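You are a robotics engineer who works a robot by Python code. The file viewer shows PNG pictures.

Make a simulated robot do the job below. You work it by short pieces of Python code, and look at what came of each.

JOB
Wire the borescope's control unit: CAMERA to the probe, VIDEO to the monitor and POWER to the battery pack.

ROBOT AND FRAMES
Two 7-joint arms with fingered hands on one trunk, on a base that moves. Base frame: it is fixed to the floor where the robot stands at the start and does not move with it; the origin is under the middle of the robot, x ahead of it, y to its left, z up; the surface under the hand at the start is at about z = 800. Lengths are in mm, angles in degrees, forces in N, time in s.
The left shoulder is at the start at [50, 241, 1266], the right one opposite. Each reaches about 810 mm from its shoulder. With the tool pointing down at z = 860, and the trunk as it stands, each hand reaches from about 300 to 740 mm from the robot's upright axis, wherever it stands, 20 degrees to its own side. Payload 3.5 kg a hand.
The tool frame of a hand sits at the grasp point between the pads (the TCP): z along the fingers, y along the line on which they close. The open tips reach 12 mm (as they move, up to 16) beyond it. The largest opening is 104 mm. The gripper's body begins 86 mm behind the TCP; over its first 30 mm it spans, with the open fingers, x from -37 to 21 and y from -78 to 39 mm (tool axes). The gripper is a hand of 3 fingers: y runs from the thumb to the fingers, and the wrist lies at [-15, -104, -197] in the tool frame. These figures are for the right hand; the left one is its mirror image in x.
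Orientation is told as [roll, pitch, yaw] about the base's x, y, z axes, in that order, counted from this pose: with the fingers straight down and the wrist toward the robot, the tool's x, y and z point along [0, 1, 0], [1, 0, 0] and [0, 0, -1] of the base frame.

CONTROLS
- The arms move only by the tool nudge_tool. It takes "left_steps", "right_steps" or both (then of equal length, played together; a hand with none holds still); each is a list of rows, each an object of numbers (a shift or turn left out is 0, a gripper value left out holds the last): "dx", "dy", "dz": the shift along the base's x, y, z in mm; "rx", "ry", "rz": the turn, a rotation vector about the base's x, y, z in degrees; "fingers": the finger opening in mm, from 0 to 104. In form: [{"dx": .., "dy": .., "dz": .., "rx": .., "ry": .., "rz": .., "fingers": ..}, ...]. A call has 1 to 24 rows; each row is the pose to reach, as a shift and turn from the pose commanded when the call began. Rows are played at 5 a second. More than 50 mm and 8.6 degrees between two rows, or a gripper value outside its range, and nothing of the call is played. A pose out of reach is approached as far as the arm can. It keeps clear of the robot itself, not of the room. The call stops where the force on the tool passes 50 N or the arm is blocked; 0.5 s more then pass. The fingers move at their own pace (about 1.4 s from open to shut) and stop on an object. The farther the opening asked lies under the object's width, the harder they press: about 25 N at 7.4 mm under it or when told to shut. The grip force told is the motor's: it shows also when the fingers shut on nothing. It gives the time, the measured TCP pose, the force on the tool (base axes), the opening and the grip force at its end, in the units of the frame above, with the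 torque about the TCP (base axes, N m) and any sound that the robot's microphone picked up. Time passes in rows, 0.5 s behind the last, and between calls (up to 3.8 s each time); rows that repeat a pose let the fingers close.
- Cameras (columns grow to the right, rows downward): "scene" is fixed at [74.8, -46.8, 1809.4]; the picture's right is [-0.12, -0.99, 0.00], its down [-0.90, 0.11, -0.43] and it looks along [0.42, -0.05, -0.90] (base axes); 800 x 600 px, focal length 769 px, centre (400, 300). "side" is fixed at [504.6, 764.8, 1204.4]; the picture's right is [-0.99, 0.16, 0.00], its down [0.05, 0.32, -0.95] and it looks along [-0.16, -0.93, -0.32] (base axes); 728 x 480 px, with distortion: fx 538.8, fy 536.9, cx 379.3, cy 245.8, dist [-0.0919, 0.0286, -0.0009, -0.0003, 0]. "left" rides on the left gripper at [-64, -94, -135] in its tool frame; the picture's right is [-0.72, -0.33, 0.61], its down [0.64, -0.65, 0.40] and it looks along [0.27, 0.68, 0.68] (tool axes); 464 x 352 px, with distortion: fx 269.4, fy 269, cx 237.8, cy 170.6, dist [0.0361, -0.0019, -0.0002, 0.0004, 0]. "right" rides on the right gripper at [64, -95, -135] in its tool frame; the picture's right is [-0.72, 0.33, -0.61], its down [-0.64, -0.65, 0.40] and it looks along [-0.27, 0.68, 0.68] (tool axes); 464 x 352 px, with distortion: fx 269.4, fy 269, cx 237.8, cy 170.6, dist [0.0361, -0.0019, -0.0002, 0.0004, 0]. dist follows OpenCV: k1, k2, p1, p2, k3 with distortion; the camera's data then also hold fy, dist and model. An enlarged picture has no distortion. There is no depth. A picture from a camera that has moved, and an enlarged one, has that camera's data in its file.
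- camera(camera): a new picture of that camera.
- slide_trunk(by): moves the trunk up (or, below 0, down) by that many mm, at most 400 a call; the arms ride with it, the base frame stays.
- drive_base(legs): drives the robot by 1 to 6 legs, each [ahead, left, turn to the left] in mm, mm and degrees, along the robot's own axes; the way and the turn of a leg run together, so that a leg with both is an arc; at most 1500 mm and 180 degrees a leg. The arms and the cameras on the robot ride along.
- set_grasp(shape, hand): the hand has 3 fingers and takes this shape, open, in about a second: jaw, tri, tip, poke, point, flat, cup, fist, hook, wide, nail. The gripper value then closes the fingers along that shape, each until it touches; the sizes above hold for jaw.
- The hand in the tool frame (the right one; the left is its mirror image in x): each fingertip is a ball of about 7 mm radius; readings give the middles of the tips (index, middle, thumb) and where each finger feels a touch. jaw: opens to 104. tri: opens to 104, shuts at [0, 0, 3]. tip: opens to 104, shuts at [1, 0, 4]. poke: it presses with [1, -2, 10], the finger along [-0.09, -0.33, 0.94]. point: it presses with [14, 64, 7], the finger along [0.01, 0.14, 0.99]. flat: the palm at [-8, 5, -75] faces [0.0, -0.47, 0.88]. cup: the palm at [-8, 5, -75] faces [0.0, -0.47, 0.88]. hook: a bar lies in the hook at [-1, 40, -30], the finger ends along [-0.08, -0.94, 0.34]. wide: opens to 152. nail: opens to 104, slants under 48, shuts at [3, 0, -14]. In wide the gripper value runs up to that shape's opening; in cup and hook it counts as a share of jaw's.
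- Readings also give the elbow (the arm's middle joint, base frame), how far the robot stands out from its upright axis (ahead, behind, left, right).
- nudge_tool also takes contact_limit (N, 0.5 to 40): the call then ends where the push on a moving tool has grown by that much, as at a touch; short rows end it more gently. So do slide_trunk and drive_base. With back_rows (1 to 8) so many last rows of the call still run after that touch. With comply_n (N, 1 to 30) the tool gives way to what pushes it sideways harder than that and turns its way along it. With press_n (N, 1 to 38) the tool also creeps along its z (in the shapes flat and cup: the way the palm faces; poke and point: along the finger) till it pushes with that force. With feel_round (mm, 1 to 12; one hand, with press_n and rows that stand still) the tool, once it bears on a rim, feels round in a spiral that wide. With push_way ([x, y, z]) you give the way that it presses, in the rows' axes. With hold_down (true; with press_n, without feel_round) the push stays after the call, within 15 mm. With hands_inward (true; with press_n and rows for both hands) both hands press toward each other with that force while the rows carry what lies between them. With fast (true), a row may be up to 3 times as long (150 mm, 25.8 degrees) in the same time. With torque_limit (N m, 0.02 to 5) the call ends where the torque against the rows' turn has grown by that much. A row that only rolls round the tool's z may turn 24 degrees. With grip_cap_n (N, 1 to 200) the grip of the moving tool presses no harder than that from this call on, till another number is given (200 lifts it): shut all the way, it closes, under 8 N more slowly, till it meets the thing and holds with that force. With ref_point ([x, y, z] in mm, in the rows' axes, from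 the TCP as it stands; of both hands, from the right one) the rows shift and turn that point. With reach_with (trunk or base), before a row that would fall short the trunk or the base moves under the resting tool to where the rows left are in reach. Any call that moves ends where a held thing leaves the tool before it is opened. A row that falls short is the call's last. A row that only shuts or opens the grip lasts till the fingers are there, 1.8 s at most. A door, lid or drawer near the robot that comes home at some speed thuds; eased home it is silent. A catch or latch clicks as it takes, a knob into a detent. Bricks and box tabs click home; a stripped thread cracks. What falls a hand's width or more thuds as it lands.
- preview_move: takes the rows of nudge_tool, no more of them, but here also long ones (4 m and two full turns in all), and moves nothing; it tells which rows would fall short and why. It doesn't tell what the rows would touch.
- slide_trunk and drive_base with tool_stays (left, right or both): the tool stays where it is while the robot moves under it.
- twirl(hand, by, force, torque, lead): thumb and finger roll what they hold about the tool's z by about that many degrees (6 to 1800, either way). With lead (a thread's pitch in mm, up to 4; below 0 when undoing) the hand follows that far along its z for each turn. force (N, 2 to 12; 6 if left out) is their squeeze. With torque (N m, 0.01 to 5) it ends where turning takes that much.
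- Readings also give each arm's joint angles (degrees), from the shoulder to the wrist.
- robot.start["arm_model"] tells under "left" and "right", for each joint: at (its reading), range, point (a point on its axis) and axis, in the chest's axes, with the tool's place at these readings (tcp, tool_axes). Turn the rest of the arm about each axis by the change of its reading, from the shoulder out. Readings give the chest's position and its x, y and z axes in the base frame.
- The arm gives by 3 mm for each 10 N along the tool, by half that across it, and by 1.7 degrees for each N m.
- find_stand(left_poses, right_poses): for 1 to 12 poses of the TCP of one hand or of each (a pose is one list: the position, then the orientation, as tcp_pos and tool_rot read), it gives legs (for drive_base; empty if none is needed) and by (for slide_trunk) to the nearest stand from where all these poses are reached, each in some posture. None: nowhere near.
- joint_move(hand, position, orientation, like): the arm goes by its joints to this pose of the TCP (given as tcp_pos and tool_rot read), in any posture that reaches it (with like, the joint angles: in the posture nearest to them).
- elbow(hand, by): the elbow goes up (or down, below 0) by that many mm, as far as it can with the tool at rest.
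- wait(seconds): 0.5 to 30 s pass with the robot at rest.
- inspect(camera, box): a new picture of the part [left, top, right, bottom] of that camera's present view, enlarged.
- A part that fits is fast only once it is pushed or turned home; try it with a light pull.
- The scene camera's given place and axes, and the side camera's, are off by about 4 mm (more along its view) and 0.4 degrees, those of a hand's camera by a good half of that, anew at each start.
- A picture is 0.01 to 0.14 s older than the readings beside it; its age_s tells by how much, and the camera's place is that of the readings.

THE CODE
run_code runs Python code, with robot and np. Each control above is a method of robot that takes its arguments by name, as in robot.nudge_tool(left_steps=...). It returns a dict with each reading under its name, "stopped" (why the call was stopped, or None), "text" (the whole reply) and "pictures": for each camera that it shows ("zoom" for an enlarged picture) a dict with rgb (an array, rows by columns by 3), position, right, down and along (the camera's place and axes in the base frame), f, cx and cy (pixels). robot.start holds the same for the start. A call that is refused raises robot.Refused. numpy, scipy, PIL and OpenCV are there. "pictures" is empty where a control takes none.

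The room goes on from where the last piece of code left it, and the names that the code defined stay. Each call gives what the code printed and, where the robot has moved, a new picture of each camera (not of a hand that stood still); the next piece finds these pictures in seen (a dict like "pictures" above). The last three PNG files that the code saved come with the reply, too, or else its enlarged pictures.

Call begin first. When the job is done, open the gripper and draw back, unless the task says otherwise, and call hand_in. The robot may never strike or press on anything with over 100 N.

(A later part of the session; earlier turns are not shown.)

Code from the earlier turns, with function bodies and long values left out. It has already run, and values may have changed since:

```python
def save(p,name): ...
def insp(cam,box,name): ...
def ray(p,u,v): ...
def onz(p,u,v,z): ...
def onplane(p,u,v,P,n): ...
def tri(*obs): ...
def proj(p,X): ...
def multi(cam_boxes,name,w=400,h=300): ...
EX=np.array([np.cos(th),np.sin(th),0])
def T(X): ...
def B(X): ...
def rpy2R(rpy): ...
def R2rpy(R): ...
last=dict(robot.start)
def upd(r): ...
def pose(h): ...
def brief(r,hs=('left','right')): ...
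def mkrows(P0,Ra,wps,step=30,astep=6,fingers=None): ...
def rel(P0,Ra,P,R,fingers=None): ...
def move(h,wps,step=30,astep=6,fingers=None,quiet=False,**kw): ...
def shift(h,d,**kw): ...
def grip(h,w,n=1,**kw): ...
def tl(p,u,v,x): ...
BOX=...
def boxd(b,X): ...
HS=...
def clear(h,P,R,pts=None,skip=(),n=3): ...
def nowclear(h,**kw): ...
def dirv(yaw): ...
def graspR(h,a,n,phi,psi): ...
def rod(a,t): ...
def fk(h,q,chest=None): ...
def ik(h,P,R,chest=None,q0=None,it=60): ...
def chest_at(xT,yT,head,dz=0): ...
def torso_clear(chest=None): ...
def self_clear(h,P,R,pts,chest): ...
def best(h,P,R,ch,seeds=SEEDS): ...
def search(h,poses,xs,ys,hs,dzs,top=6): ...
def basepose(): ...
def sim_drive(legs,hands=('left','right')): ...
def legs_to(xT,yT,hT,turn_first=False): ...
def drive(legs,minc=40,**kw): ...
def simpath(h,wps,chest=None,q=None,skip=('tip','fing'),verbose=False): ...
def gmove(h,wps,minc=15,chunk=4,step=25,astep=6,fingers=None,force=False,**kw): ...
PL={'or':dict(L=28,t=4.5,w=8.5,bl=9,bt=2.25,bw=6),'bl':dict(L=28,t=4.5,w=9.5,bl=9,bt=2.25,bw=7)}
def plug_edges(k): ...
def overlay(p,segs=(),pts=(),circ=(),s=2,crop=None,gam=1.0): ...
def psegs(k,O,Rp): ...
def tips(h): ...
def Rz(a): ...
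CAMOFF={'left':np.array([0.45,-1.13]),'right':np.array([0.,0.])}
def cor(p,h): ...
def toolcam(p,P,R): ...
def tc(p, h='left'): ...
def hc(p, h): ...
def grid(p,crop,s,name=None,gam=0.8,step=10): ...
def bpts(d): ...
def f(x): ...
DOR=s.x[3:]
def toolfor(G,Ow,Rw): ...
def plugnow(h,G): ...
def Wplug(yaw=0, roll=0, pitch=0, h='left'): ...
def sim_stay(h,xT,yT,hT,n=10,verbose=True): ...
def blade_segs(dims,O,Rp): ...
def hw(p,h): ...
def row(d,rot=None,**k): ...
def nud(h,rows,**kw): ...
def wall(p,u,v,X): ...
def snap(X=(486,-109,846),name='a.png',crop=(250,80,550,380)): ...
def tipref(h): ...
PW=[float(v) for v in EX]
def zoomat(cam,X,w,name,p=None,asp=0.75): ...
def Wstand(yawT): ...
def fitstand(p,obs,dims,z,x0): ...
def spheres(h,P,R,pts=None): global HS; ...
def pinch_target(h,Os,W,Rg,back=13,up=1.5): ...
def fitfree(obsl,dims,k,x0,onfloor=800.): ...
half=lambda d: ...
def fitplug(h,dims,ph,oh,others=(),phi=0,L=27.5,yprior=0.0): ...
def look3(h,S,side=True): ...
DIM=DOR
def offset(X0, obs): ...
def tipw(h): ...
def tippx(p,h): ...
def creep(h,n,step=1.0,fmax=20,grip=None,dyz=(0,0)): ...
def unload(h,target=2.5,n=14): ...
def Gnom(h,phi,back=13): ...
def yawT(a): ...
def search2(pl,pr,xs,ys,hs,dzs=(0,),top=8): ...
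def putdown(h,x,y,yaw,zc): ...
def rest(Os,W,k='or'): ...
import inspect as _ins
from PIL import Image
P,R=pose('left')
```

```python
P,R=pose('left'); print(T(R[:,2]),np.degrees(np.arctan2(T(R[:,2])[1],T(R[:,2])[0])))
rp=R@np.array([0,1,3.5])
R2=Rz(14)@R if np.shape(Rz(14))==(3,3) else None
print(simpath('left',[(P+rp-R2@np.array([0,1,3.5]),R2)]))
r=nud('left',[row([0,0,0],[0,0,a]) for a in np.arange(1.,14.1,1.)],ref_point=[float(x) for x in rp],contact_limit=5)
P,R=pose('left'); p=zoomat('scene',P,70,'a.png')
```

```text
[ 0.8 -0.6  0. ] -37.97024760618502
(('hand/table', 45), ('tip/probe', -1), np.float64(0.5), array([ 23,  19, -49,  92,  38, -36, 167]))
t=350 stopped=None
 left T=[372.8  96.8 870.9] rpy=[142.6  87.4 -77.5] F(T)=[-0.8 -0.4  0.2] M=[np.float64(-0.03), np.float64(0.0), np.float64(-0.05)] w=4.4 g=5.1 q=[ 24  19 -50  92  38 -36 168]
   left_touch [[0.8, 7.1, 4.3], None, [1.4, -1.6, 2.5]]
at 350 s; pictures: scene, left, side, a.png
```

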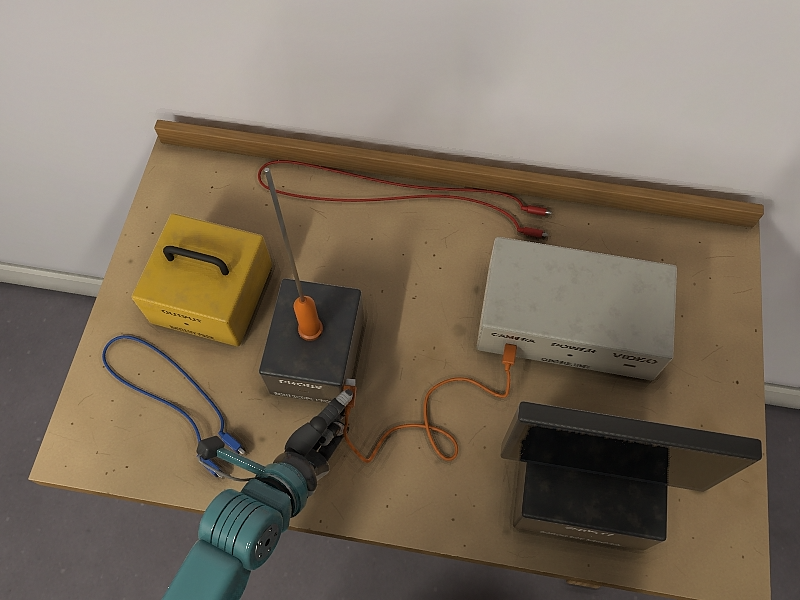

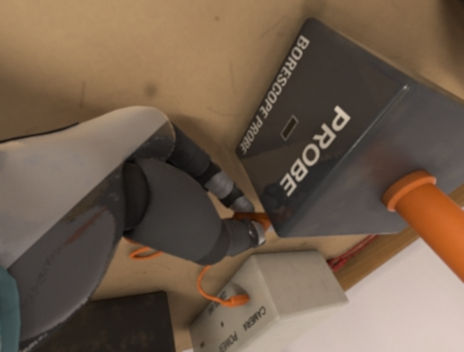

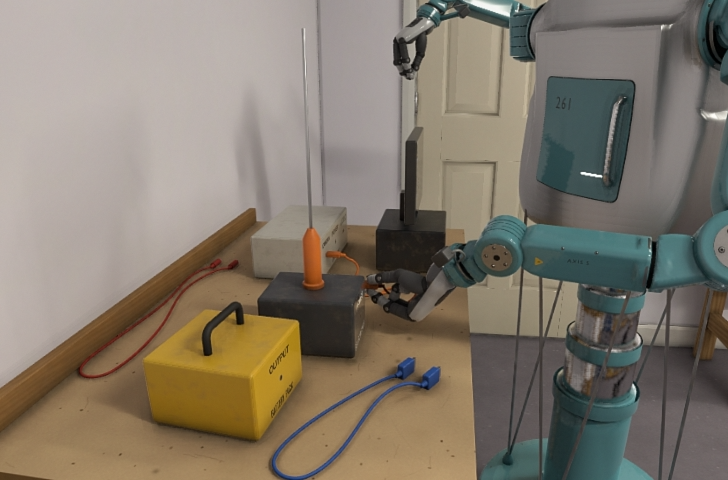

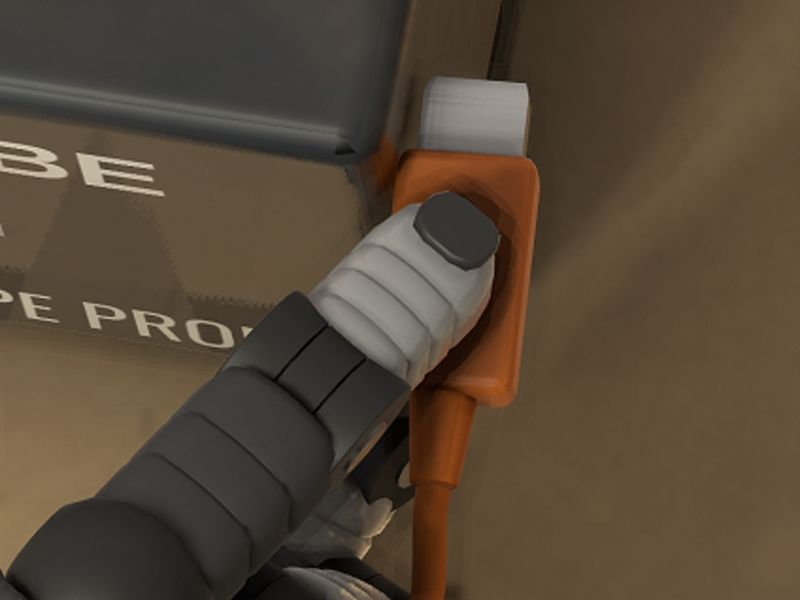

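```python
r=nud('left',[row([0,d,0]) for d in (0.5,1.0,1.4,1.4,1.4)],contact_limit=4)
P,R=pose('left'); p=zoomat('scene',P,70,'a.png')
```

```text
t=355 stopped=None
 left T=[372.7  99.3 870.9] rpy=[142.7  87.4 -77.7] F(T)=[-0.3 -1.  -0.2] M=[np.float64(0.0), np.float64(0.01), np.float64(-0.02)] w=4.4 g=5.1 q=[ 20  16 -44  91  39 -38 162]
   left_mean force [-0.6 -1.  -0.5]
   left_touch [[0.5, 6.9, 4.1], None, [0.7, -2.7, 2.7]]
at 355 s; pictures: scene, side, a.png
```

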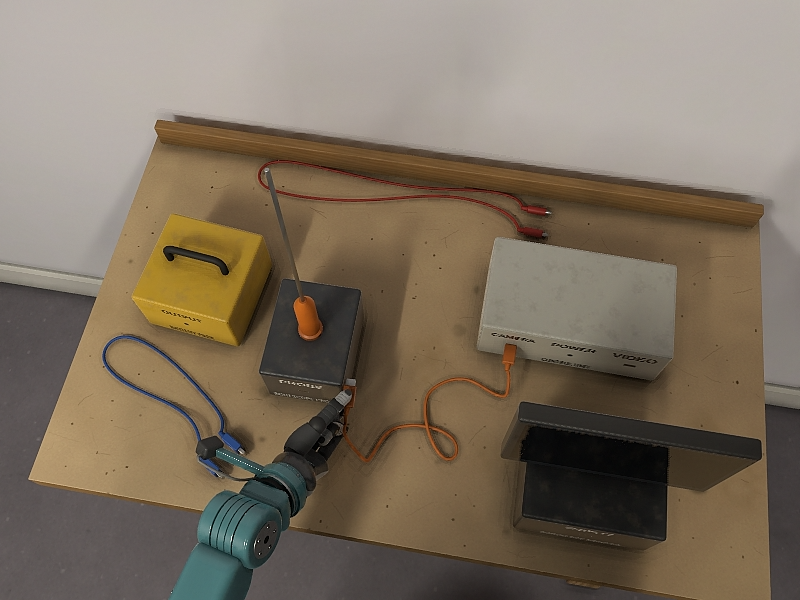

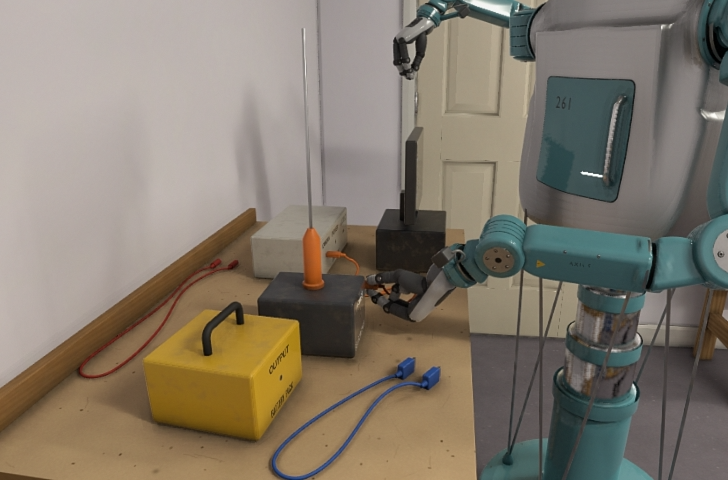

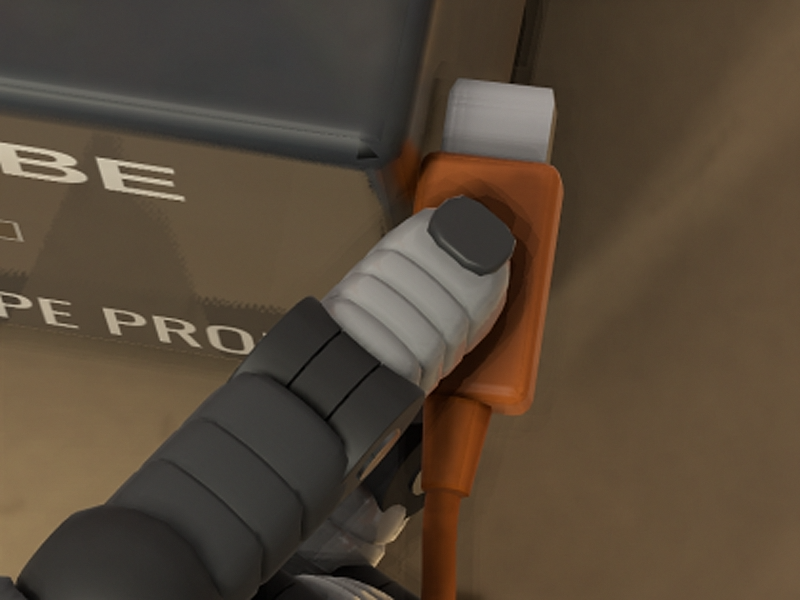

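```python
r=nud('left',[row([0,0,0],fingers=0)]*3,grip_cap_n=14)
r=nud('left',[row([0,-2,0]),row([0,-4,0]),row([-8,-4,0]),row([-18,-4,0]),row([-28,-4,0])],contact_limit=5)
P,R=pose('left')
pa=zoomat('scene',P+10*EX,45,'a.png'); grid(pa,[0,0,800,600],1,'a.png',0.7)
pb=insp('left',[235,180,315,250],'b.png'); grid(pb,[0,0,np.shape(pb['rgb'])[1],np.shape(pb['rgb'])[0]],2,'b.png',0.7)
pc=zoomat('side',P+10*EX,45,'c.png'); grid(pc,[0,0,np.shape(pc['rgb'])[1],np.shape(pc['rgb'])[0]],1,'c.png',0.6)
```

```text
t=360 stopped=None
 left T=[372.7  99.3 870.8] rpy=[142.3  87.4 -77.9] F(T)=[ 0.9 -0.8 -0.8] M=[np.float64(0.02), np.float64(0.02), np.float64(-0.05)] w=3.4 g=14.0 q=[ 20  16 -44  91  38 -38 162]
   left_mean force [-0.7 -1.2 -0.7]
   left_touch [[-0.5, 5.3, 5.0], None, [1.5, -3.5, 2.6]]
t=362 stopped=None
 left T=[344.2  94.5 868.7] rpy=[142.9  87.5 -77.3] F(T)=[-0.4  0.1 -0.2] M=[np.float64(-0.01), np.float64(0.02), np.float64(0.01)] w=3.3 g=14.1 q=[ 11  14 -36  98  37 -43 155]
   left_touch [[0.4, 5.6, 3.4], None, [-0.3, -3.5, 3.1]]
at 364 s; pictures: scene, left, side, a.png, b.png, c.png
```

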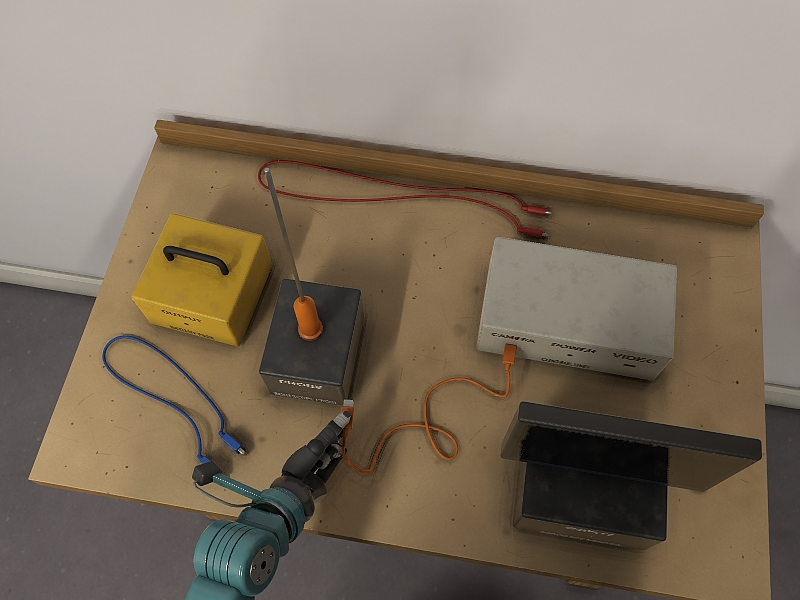

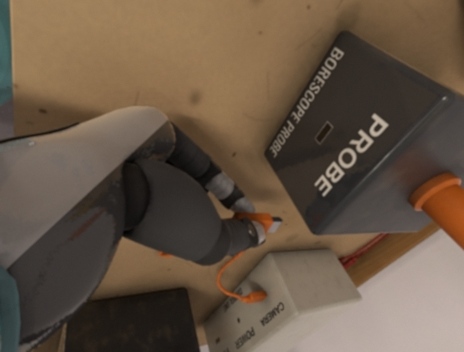

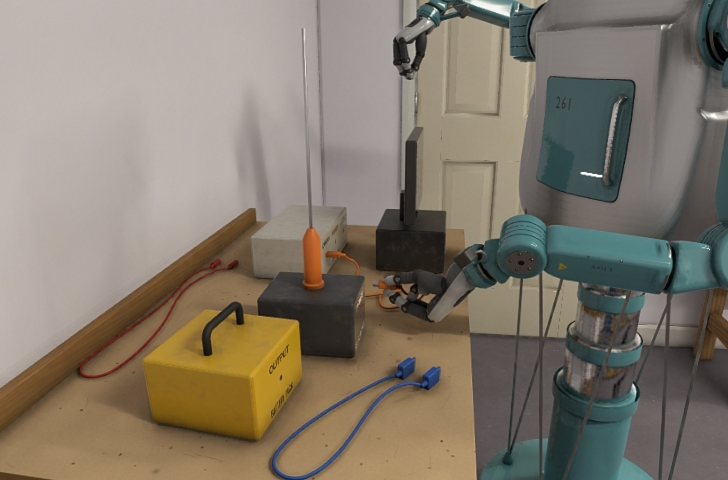

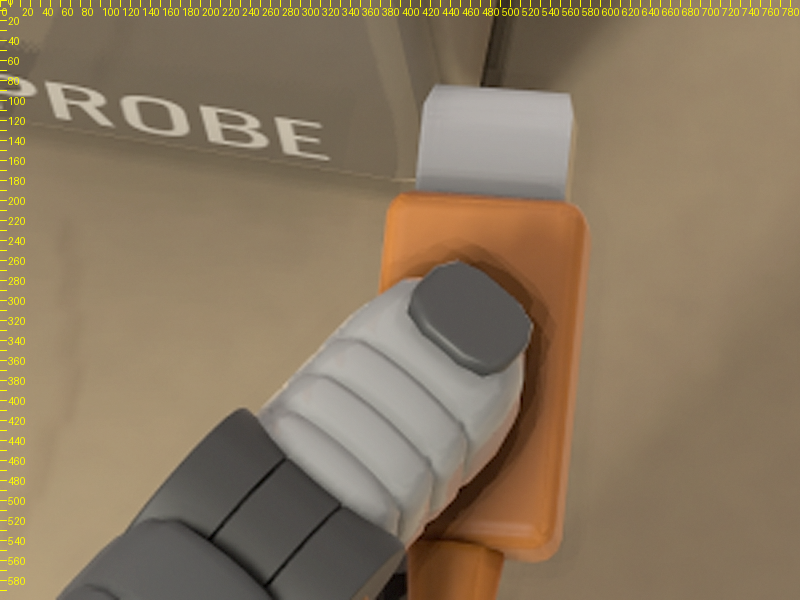

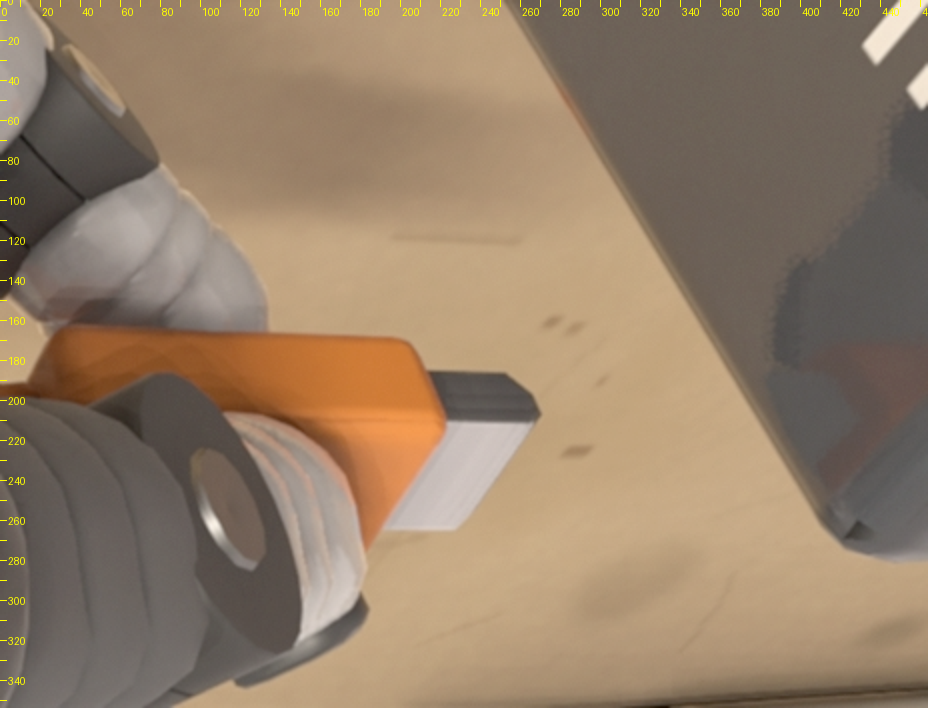

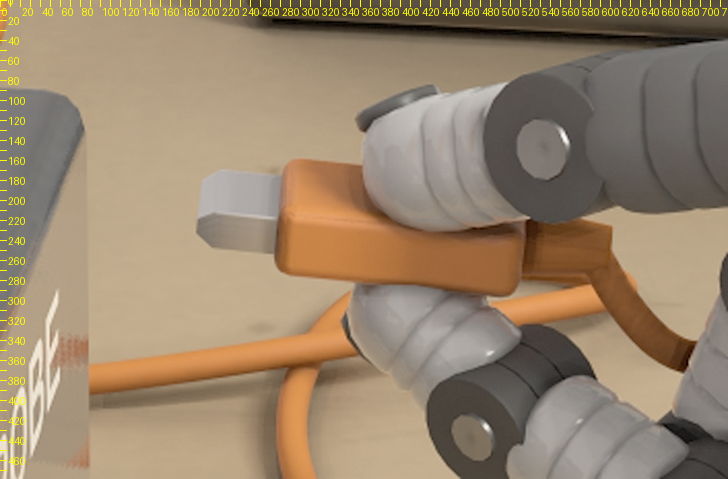

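```python
P,R=pose('left')
G=fitplug('left',DOR,hc(pb,'left'),{'c+':(252.5,186.5),'t+':(266.5,197),'t-':(270.5,207),'c-':(266,211),'C-':(229,265)},
  [(toolcam(pa,P,R),{'t-':(425,86),'T-':(560,94),'c-':(414,107),'C-':(563,117)}),
   (toolcam(pc,P,R),{'c-':(208,211),'c+':(212,248),'t+':(197,234),'t-':(196,221),'C-':(215,170),'T-':(202,179),'rel':(609,250)})],phi=65,yprior=1.2)
O,Rp=plugnow('left',G); print(T(O),T(Rp[:,0])*100,T(Rp[:,1])*100)
overlay(hc(pb,'left'),psegs('or',*G),gam=0.7).save('b.png')
overlay(pa,psegs('or',O,Rp),s=1,gam=0.7).save('a.png')
overlay(pc,psegs('or',O,Rp),s=1,gam=0.7).save('c.png')
for pit in (0,-2,2):
  for roll in (0,3):
    Pi,Ri=toolfor(G,B([383,156,844]),Wplug(0,roll,pit))
    print(pit,roll,T(Pi),T(Ri[:,2])*100,clear('left',Pi,Ri,None,skip=('tip',),n=4),best('left',Pi,Ri,None or (np.array(last['chest position']),np.array(last['chest axes']).T)))
```

```text
O [-5.2  0.2 18.9] shifts [ 1.5  0.6 -1.8 -0.9] res 3.3 a [-47.5  -7.6  87.7] n [-4.2 99.7  6.4] phi 61.6 pinch in plug [-15.9  -1.4   2.7]
[363.5  91.7 869. ] [99.2  8.7  9.4] [  9.7  -2.5 -99.5]
0 0 [364.  160.4 845.7] [ 87.7 -47.6  -6.4] [('fing/blueA', -5), ('fing/table', 9), ('hand/blueA', 12), ('fing/blueB', 17)] (np.float64(50.76578852861857), array([ 34,  28, -58,  84,  61, -34, 155]), ('fore/blueB', 110), 129)
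0 3 [364.  160.3 845.9] [ 87.7 -47.2  -8.9] [('fing/blueA', -5), ('fing/table', 11), ('hand/blueA', 15), ('fing/blueB', 16)] (40.71903497717571, array([ 15,   5, -18,  86,  42, -60, 131]), ('fore/blueB', 114), 21)
-2 0 [364.1 160.4 846.3] [ 87.4 -47.6  -9.5] [('fing/blueA', -4), ('fing/table', 12), ('hand/blueA', 15), ('fing/blueB', 17)] (np.float64(44.60690320221417), array([ 35,  28, -58,  85,  61, -37, 157]), ('fore/blueB', 114), 130)
-2 3 [364.1 160.3 846.5] [ 87.3 -47.2 -11.9] [('fing/blueA', -4), ('fing/table', 14), ('fing/blueB', 16), ('hand/blueA', 18)] (39.581502139042755, array([ 16,   5, -18,  86,  41, -62, 133]), ('fore/blueB', 118), 20)
2 0 [363.9 160.4 845. ] [ 87.9 -47.6  -3.3] [('fing/blueA', -5), ('fing/table', 6), ('hand/blueA', 9), ('fing/blueB', 17)] (np.float64(57.87980995882634), array([ 33,  28, -58,  84,  62, -31, 153]), ('fore/blueB', 106), 128)
2 3 [363.9 160.3 845.2] [ 87.9 -47.2  -5.8] [('fing/blueA', -6), ('fing/table', 8), ('hand/blueA', 12), ('fing/blueB', 16)] (np.float64(45.895360776039354), array([ 33,  28, -58,  85,  56, -33, 157]), ('fore/blueB', 110), 125)
at 364 s; pictures: b.png, a.png, c.png
```

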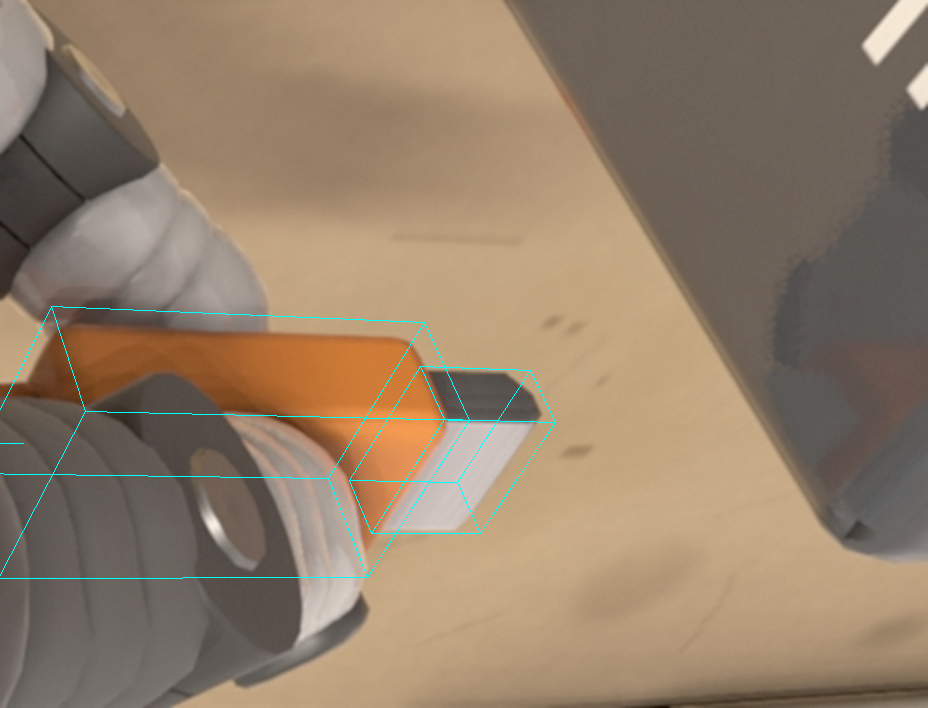

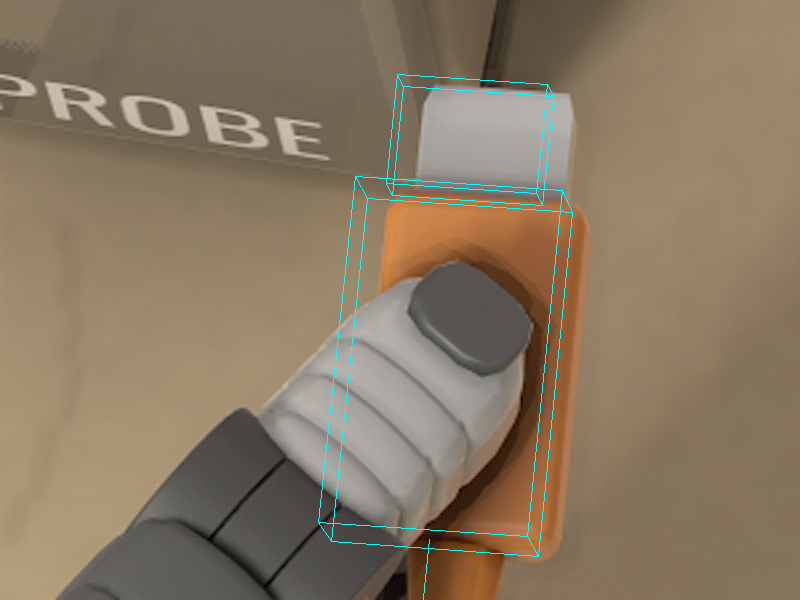

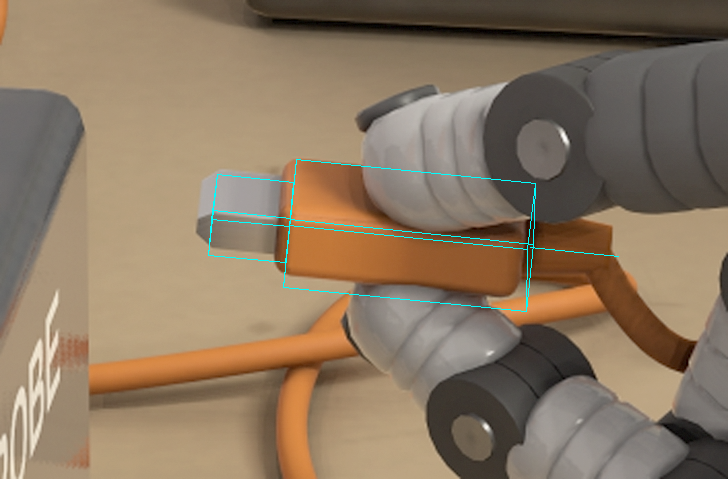

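```python
Pi,Ri=toolfor(G,B([383,156,844]),Wplug(0,0,0))
C,rad,nm=spheres('left',Pi,Ri,None)
for c,r_,n_,hs in zip(C,rad,nm,HS):
    print(n_,hs[:2],T(c),r_,round(boxd(BOX['blueA'],T(c)[None])[0]-r_))
P,R=pose('left')
pz=zoomat('side',P+R@np.array([0,20,-50]),130,'c.png')
C,rad,nm=spheres('left',P,R,None)
overlay(pz,circ=list(zip(C,rad)),s=1,gam=0.7).save('c.png')
pz2=zoomat('scene',B([320,170,830]),170,'a.png')
overlay(pz2,circ=list(zip(C,rad)),s=1,gam=0.7).save('a.png')
```

```text
tip [1.  8.5] [367.6 159.2 836.9] 7.0 71
tip [-8.4 -2.4] [308.4 181.1 852.2] 7.0 41
tip [ 0.  -9.5] [366.9 159.3 855. ] 7.0 76
fing [ 3. 18.] [355.3 167.7 828.2] 8.5 54
fing [-10.  -2.] [324.3 170.7 850.6] 8.5 47
fing [ 7. 29.] [336.2 182.1 818.6] 9.0 30
fing [-13.  22.] [328.1 164.1 826.3] 9.0 45
fing [10. 31.] [316.4 196.1 818. ] 9.0 12
fing [-16.  32.] [304.  173.3 818.1] 9.0 35
fing [13. 31.] [295.9 210.7 819.4] 11.0 -5
fing [-18.  31.] [281.2 183.4 820.8] 11.0 25
fing [  0.  -17.6] [348.9 169.4 864.4] 9.0 63
fing [  0. -31.] [324.3 183.5 879.6] 11.0 58
fing [  0. -30.] [300.5 196.3 880.4] 15.0 49
hand [0. 0.] [280.7 205.7 851.7] 24.0 12
hand [ -5. -35.] [267.8 208.6 887.8] 30.0 43
hand [-15. -55.] [246.2 210.  909.5] 42.0 60
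cam [ 64. -95.] [283.2 281.6 946.3] 22.0 108
cam [ 40. -85.] [266.7 262.8 937.7] 14.0 107
cam [  70. -108.] [275.7 293.2 959.8] 18.0 128
at 370 s; pictures: c.png, a.png
```

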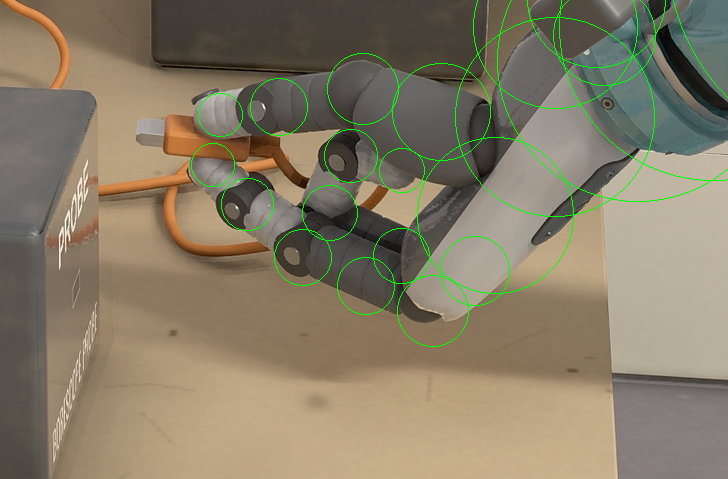

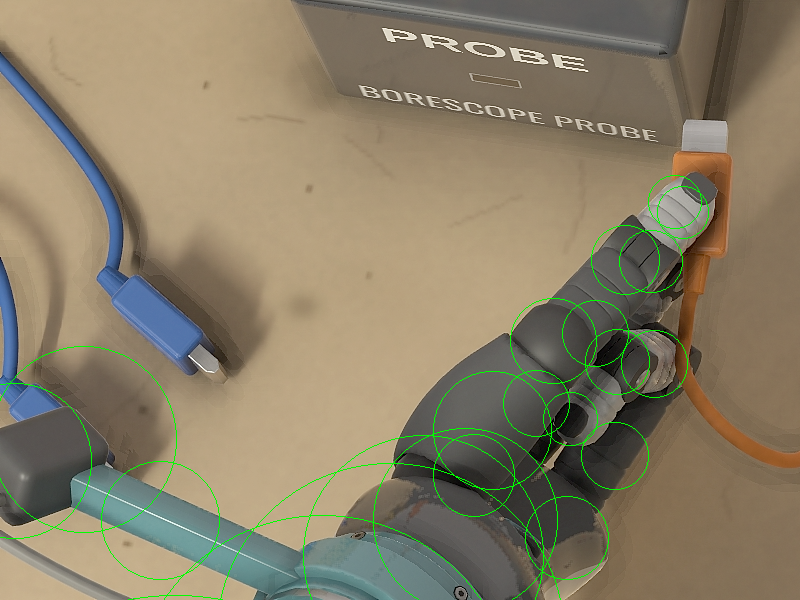

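```python
r=nud('left',[row([10,1,1]),row([20,1,2]),row([29,1.5,2])],contact_limit=4)
r=nud('left',[row([0,0,0],fingers=0)]*3,grip_cap_n=5)
r=nud('left',[row([0,d,0]) for d in (1,2,2.6,3.2,3.2,3.2)],contact_limit=3)
P,R=pose('left'); rp=R@np.array([0,1,3.5])
print(simpath('left',[(P+rp-Rz(7)@R@np.array([0,1,3.5]),Rz(7)@R)]))
r=nud('left',[row([0,a*0.25,0],[0,0,a]) for a in np.arange(1.,7.1,1.)],ref_point=[float(x) for x in rp],contact_limit=5)
P,R=pose('left'); pa=zoomat('scene',P+10*EX,60,'a.png'); O,Rp=plugnow('left',G)
overlay(pa,psegs('or',O,Rp),s=1,gam=0.7).save('a.png')
```

```text
t=375 stopped=None
 left T=[374.5  96.9 872. ] rpy=[143.2  87.3 -77.1] F(T)=[-0.6  0.7  0.5] M=[np.float64(-0.03), np.float64(-0.02), np.float64(0.02)] w=3.3 g=14.0 q=[ 16  11 -36  92  38 -43 154]
   left_touch [[-0.3, 5.1, 3.7], None, [0.2, -2.7, 2.9]]
t=376 stopped=None
 left T=[374.2  96.9 871.9] rpy=[143.   87.4 -77.2] F(T)=[-0.4  0.4 -0.1] M=[np.float64(0.01), np.float64(0.01), np.float64(0.02)] w=4.3 g=5.1 q=[ 16  11 -36  92  38 -43 154]
   left_mean force [-0.2 -0.  -0.3]
   left_touch [[0.9, 5.9, 4.2], None, [0.4, -2.4, 2.4]]
t=378 stopped=None
 left T=[372.7 100.2 871.3] rpy=[142.9  87.2 -77.3] F(T)=[ 0.5 -1.2  0.4] M=[np.float64(0.0), np.float64(0.0), np.float64(-0.02)] w=3.1 g=5.1 q=[ 16  11 -36  92  39 -43 154]
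   left_mean force [-0.5 -2.  -0.6]
   left_touch [[0.3, 7.2, 4.4], None, [0.3, -2.4, 3.4]]
(('hand/table', 45), ('tip/probe', -1), np.float64(0.0), array([ 11,   7, -33,  94,  26, -43, 161]))
t=380 stopped=None
 left T=[372.6 101.3 872.2] rpy=[142.6  87.6 -71.2] F(T)=[-1.3 -2.6  0.4] M=[np.float64(0.0), np.float64(-0.02), np.float64(-0.04)] w=2.5 g=4.7 q=[ 12   7 -33  94  27 -43 160]
   left_touch [[-0.2, 6.7, 4.4], None, [1.8, -1.8, 3.4]]
at 380 s; pictures: scene, left, side, a.png
```

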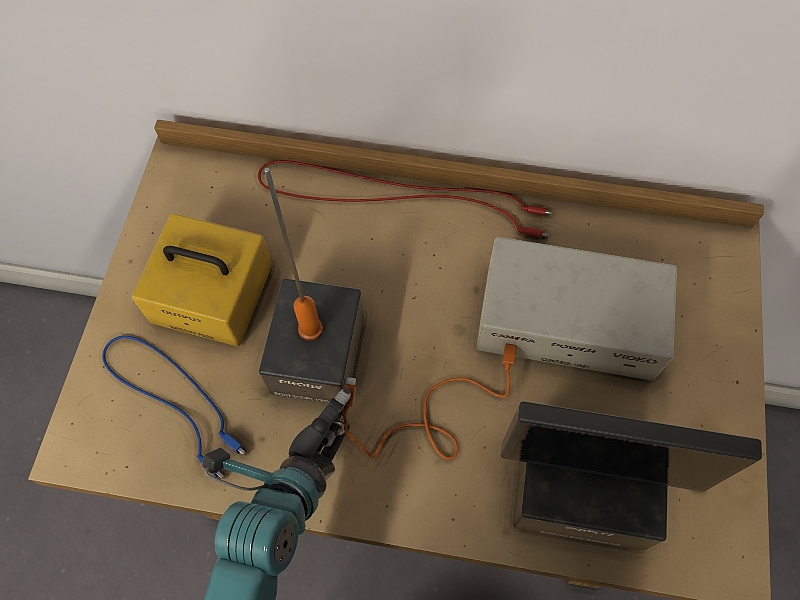

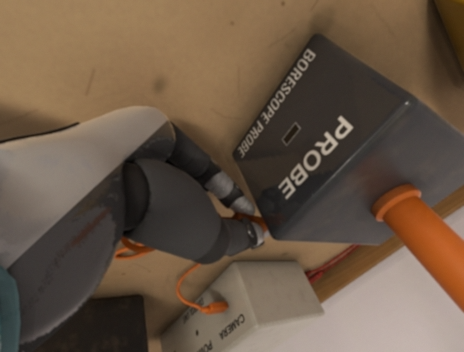

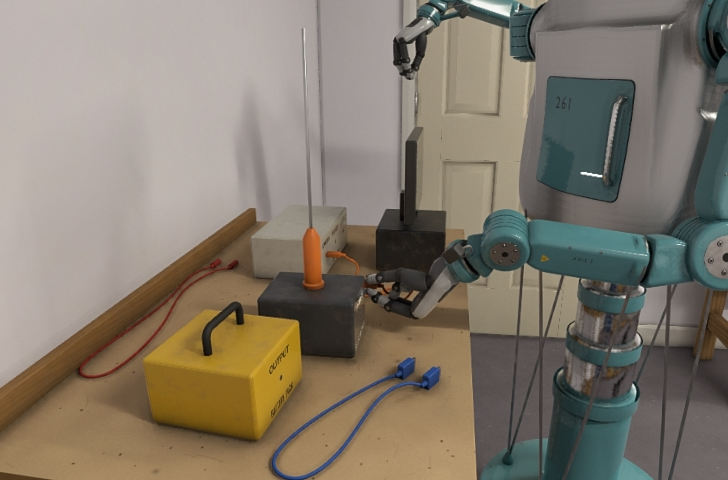

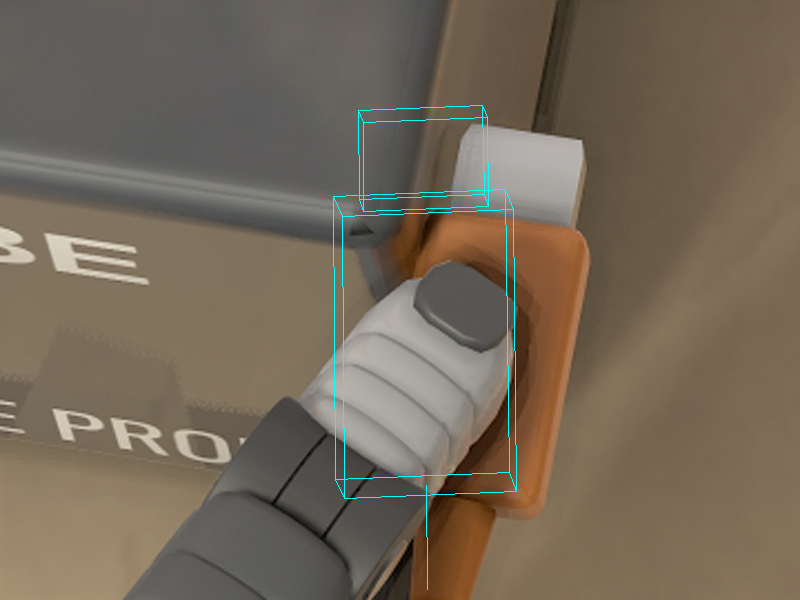

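```python
pb=insp('left',[220,180,300,250],'b.png'); overlay(hc(pb,'left'),psegs('or',*G),circ=[(np.array(t),7) for t in last['left_fingertips']],gam=0.7).save('b.png')
pc=zoomat('side',P+5*EX,45,'c.png'); overlay(pc,s=1,gam=0.6).save('c.png')
print(last['left_fingertips'],last['left_touch'])
```

```text
[[-2.0, 10.8, 4.0], [8.6, -2.5, -57.1], [2.3, -8.3, 3.2]] [[-0.2, 6.7, 4.4], None, [1.8, -1.8, 3.4]]
at 384 s; pictures: b.png, c.png
```

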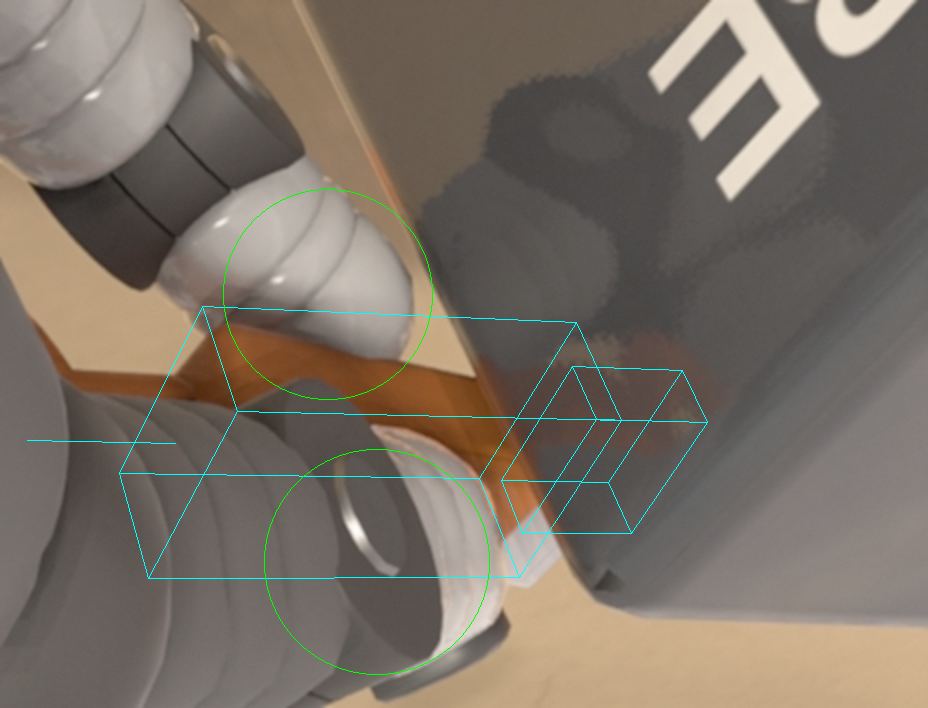

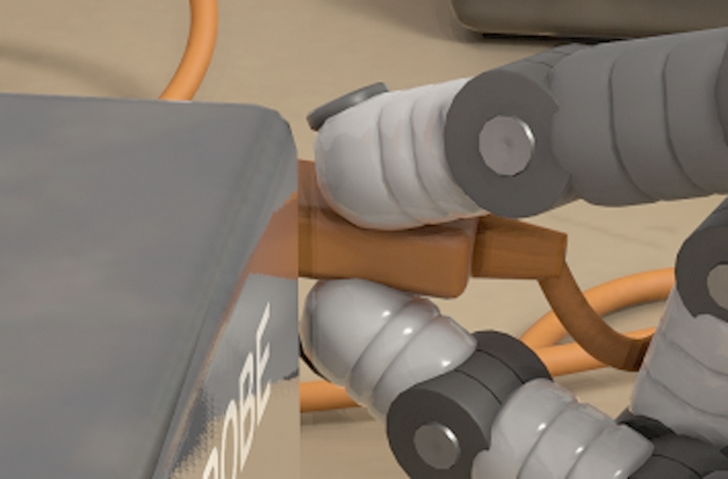

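```python
r=nud('left',[row([0,-d,0]) for d in (0.7,1.4,2.1,2.8,3.5)]+[row([-d,-3.5,0]) for d in (4,9,15,21,26)])
P,R=pose('left'); print(last['left_fingertips'])
pa=zoomat('scene',P+5*EX,50,'a.png'); grid(pa,[0,0,800,600],1,'a.png',0.7)
pb=insp('left',[220,180,300,250],'b.png'); grid(pb,[0,0,464,352],2,'b.png',0.7)
pc=zoomat('side',P+5*EX,45,'c.png'); grid(pc,[0,0,728,480],1,'c.png',0.6)
```

```text
t=390 stopped=None
 left T=[346.8  98.5 872.2] rpy=[142.5  87.6 -71.2] F(T)=[-0.1  0.5 -0.2] M=[np.float64(0.0), np.float64(-0.02), np.float64(0.01)] w=2.7 g=5.2 q=[  7   8 -32 100  26 -44 161]
   left_touch [[0.3, 7.6, 4.5], None, [1.3, -2.2, 2.8]]
[[-2.0, 10.8, 4.0], [8.6, -2.5, -57.1], [1.1, -7.6, 3.6]]
at 392 s; pictures: scene, left, side, a.png, b.png, c.png
```

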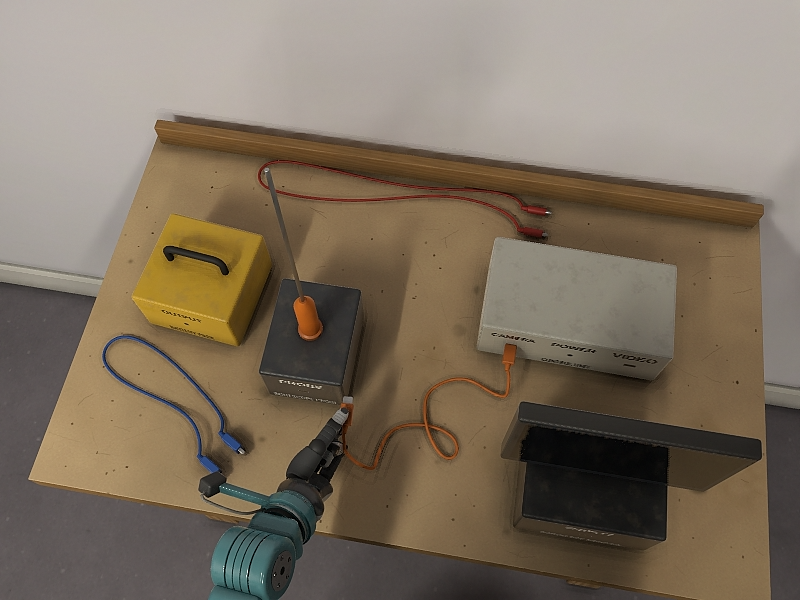

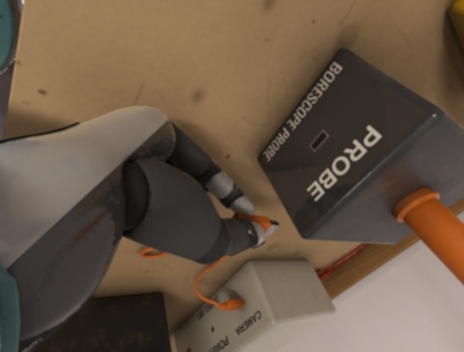

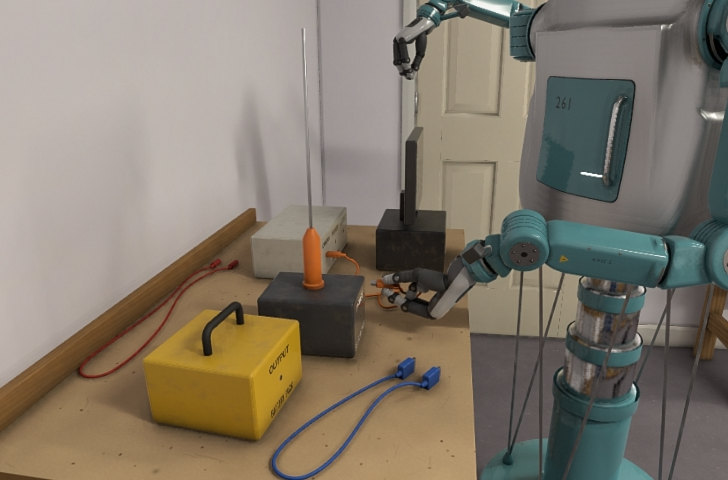

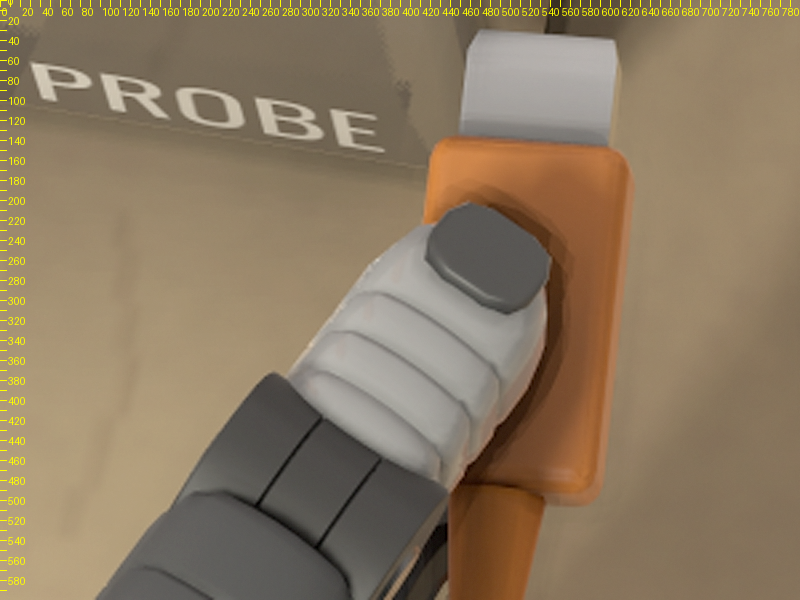

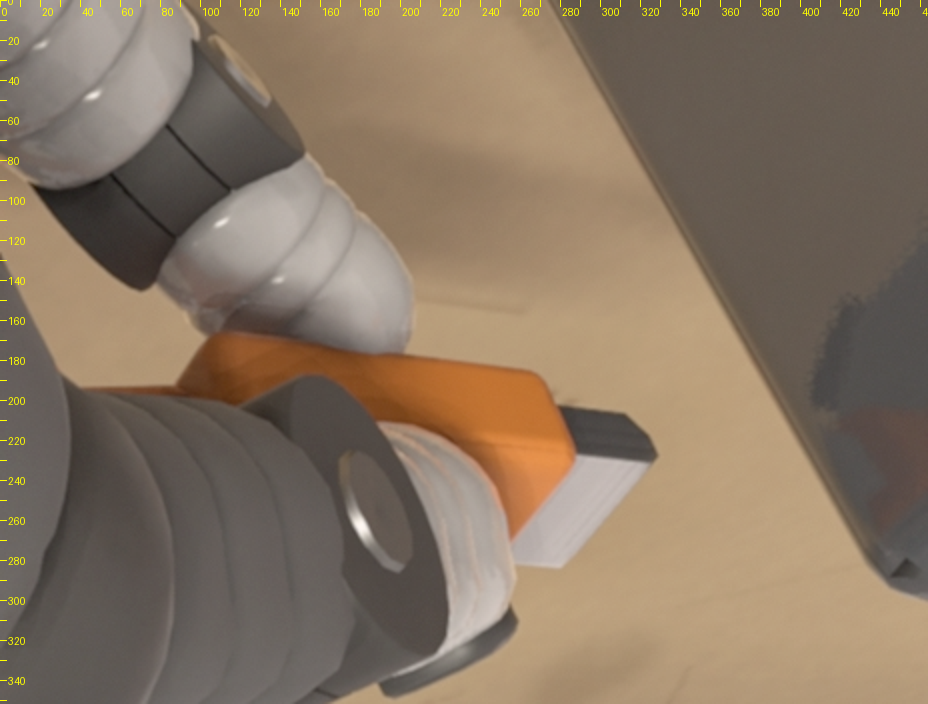

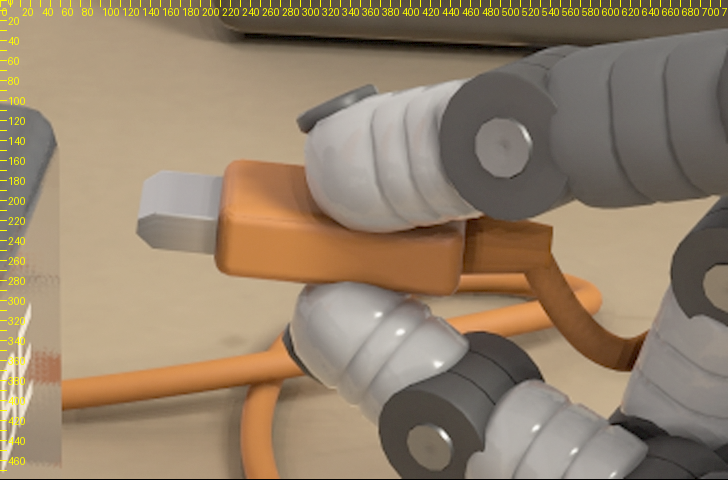

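```python
P,R=pose('left')
G=fitplug('left',DOR,hc(pb,'left'),{'c+':(312.5,207),'t+':(325,218),'t-':(329,227.5),'c-':(324,231),'C-':(281,284)},
  [(toolcam(pa,P,R),{'t-':(479,30),'T-':(615,40),'c-':(468,50),'C-':(617,62)}),
   (toolcam(pc,P,R),{'c-':(150,212),'c+':(152,248),'t+':(137,234),'t-':(137,221),'C-':(158,171),'T-':(145,180),'rel':(549,249)})],phi=68,yprior=1.2)
O,Rp=plugnow('left',G); print(T(O),T(Rp[:,0])*100,T(Rp[:,1])*100)
for t in last['left_fingertips']: print(G[1].T@(np.array(t)-G[0]))
overlay(hc(pb,'left'),psegs('or',*G),gam=0.7).save('b.png')
Pi,Ri=toolfor(G,B([383,156,844]),Wplug(0,0,0)); print(clear('left',Pi,Ri,None,skip=('tip',),n=4))
```

```text
O [-1.5  0.6 20. ] shifts [ 3.2  0.9 -2.1 -0.2] res 2.5 a [-36.2  -6.5  93. ] n [-3.  99.8  5.8] phi 68.8 pinch in plug [-15.9  -1.6   4.6]
[366.4  94.  872.2] [99.3  7.5  8.7] [  8.8  -2.2 -99.6]
[-15.4   9.3   6.2]
[-75.2  -7.8  18.6]
[-15.7  -9.2   3.6]
[('fing/blueA', 3), ('fing/table', 9), ('hand/blueA', 18), ('fing/probe', 20)]
at 392 s; pictures: b.png
```

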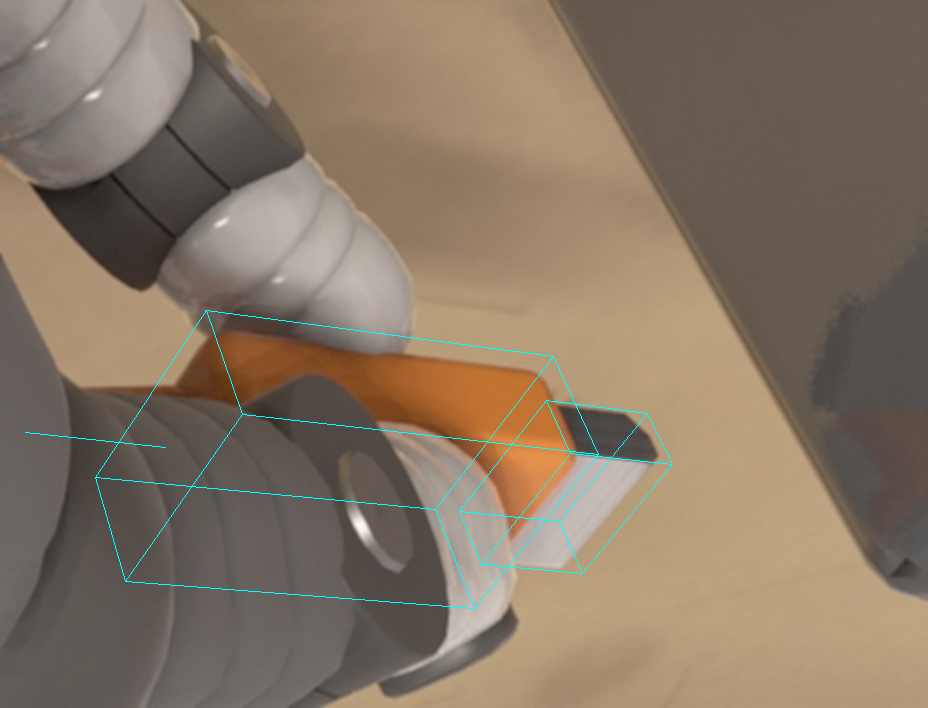

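```python
P,R=pose('left')
r=gmove('left',[(B([346,231,873]),R),(B([396,231,873]),R)],minc=10,step=12,chunk=8)
P,R=pose('left')
pa=zoomat('scene',P-10*EX,90,'a.png')
pb=insp('left',[200,160,330,265],'b.png')
```

```text
sim (('hand/blueB', 26), ('fing/blueB', 8), np.float64(0.0), array([ 25,  18, -31,  80,  54, -41, 145]))
t=401 stopped=None
 left T=[396.4 229.2 874.5] rpy=[142.4  87.4 -71.2] F(T)=[ 0.4 -0.9 -0.2] M=[np.float64(0.01), np.float64(0.0), np.float64(0.01)] w=2.7 g=4.8 q=[ 24  15 -27  80  52 -43 143]
 clear [('fing/blueA', 8), ('tip/probe', 13), ('fing/probe', 16)] elbow [-75.2 230.9 997.3]
at 401 s; pictures: scene, left, side, a.png, b.png
```

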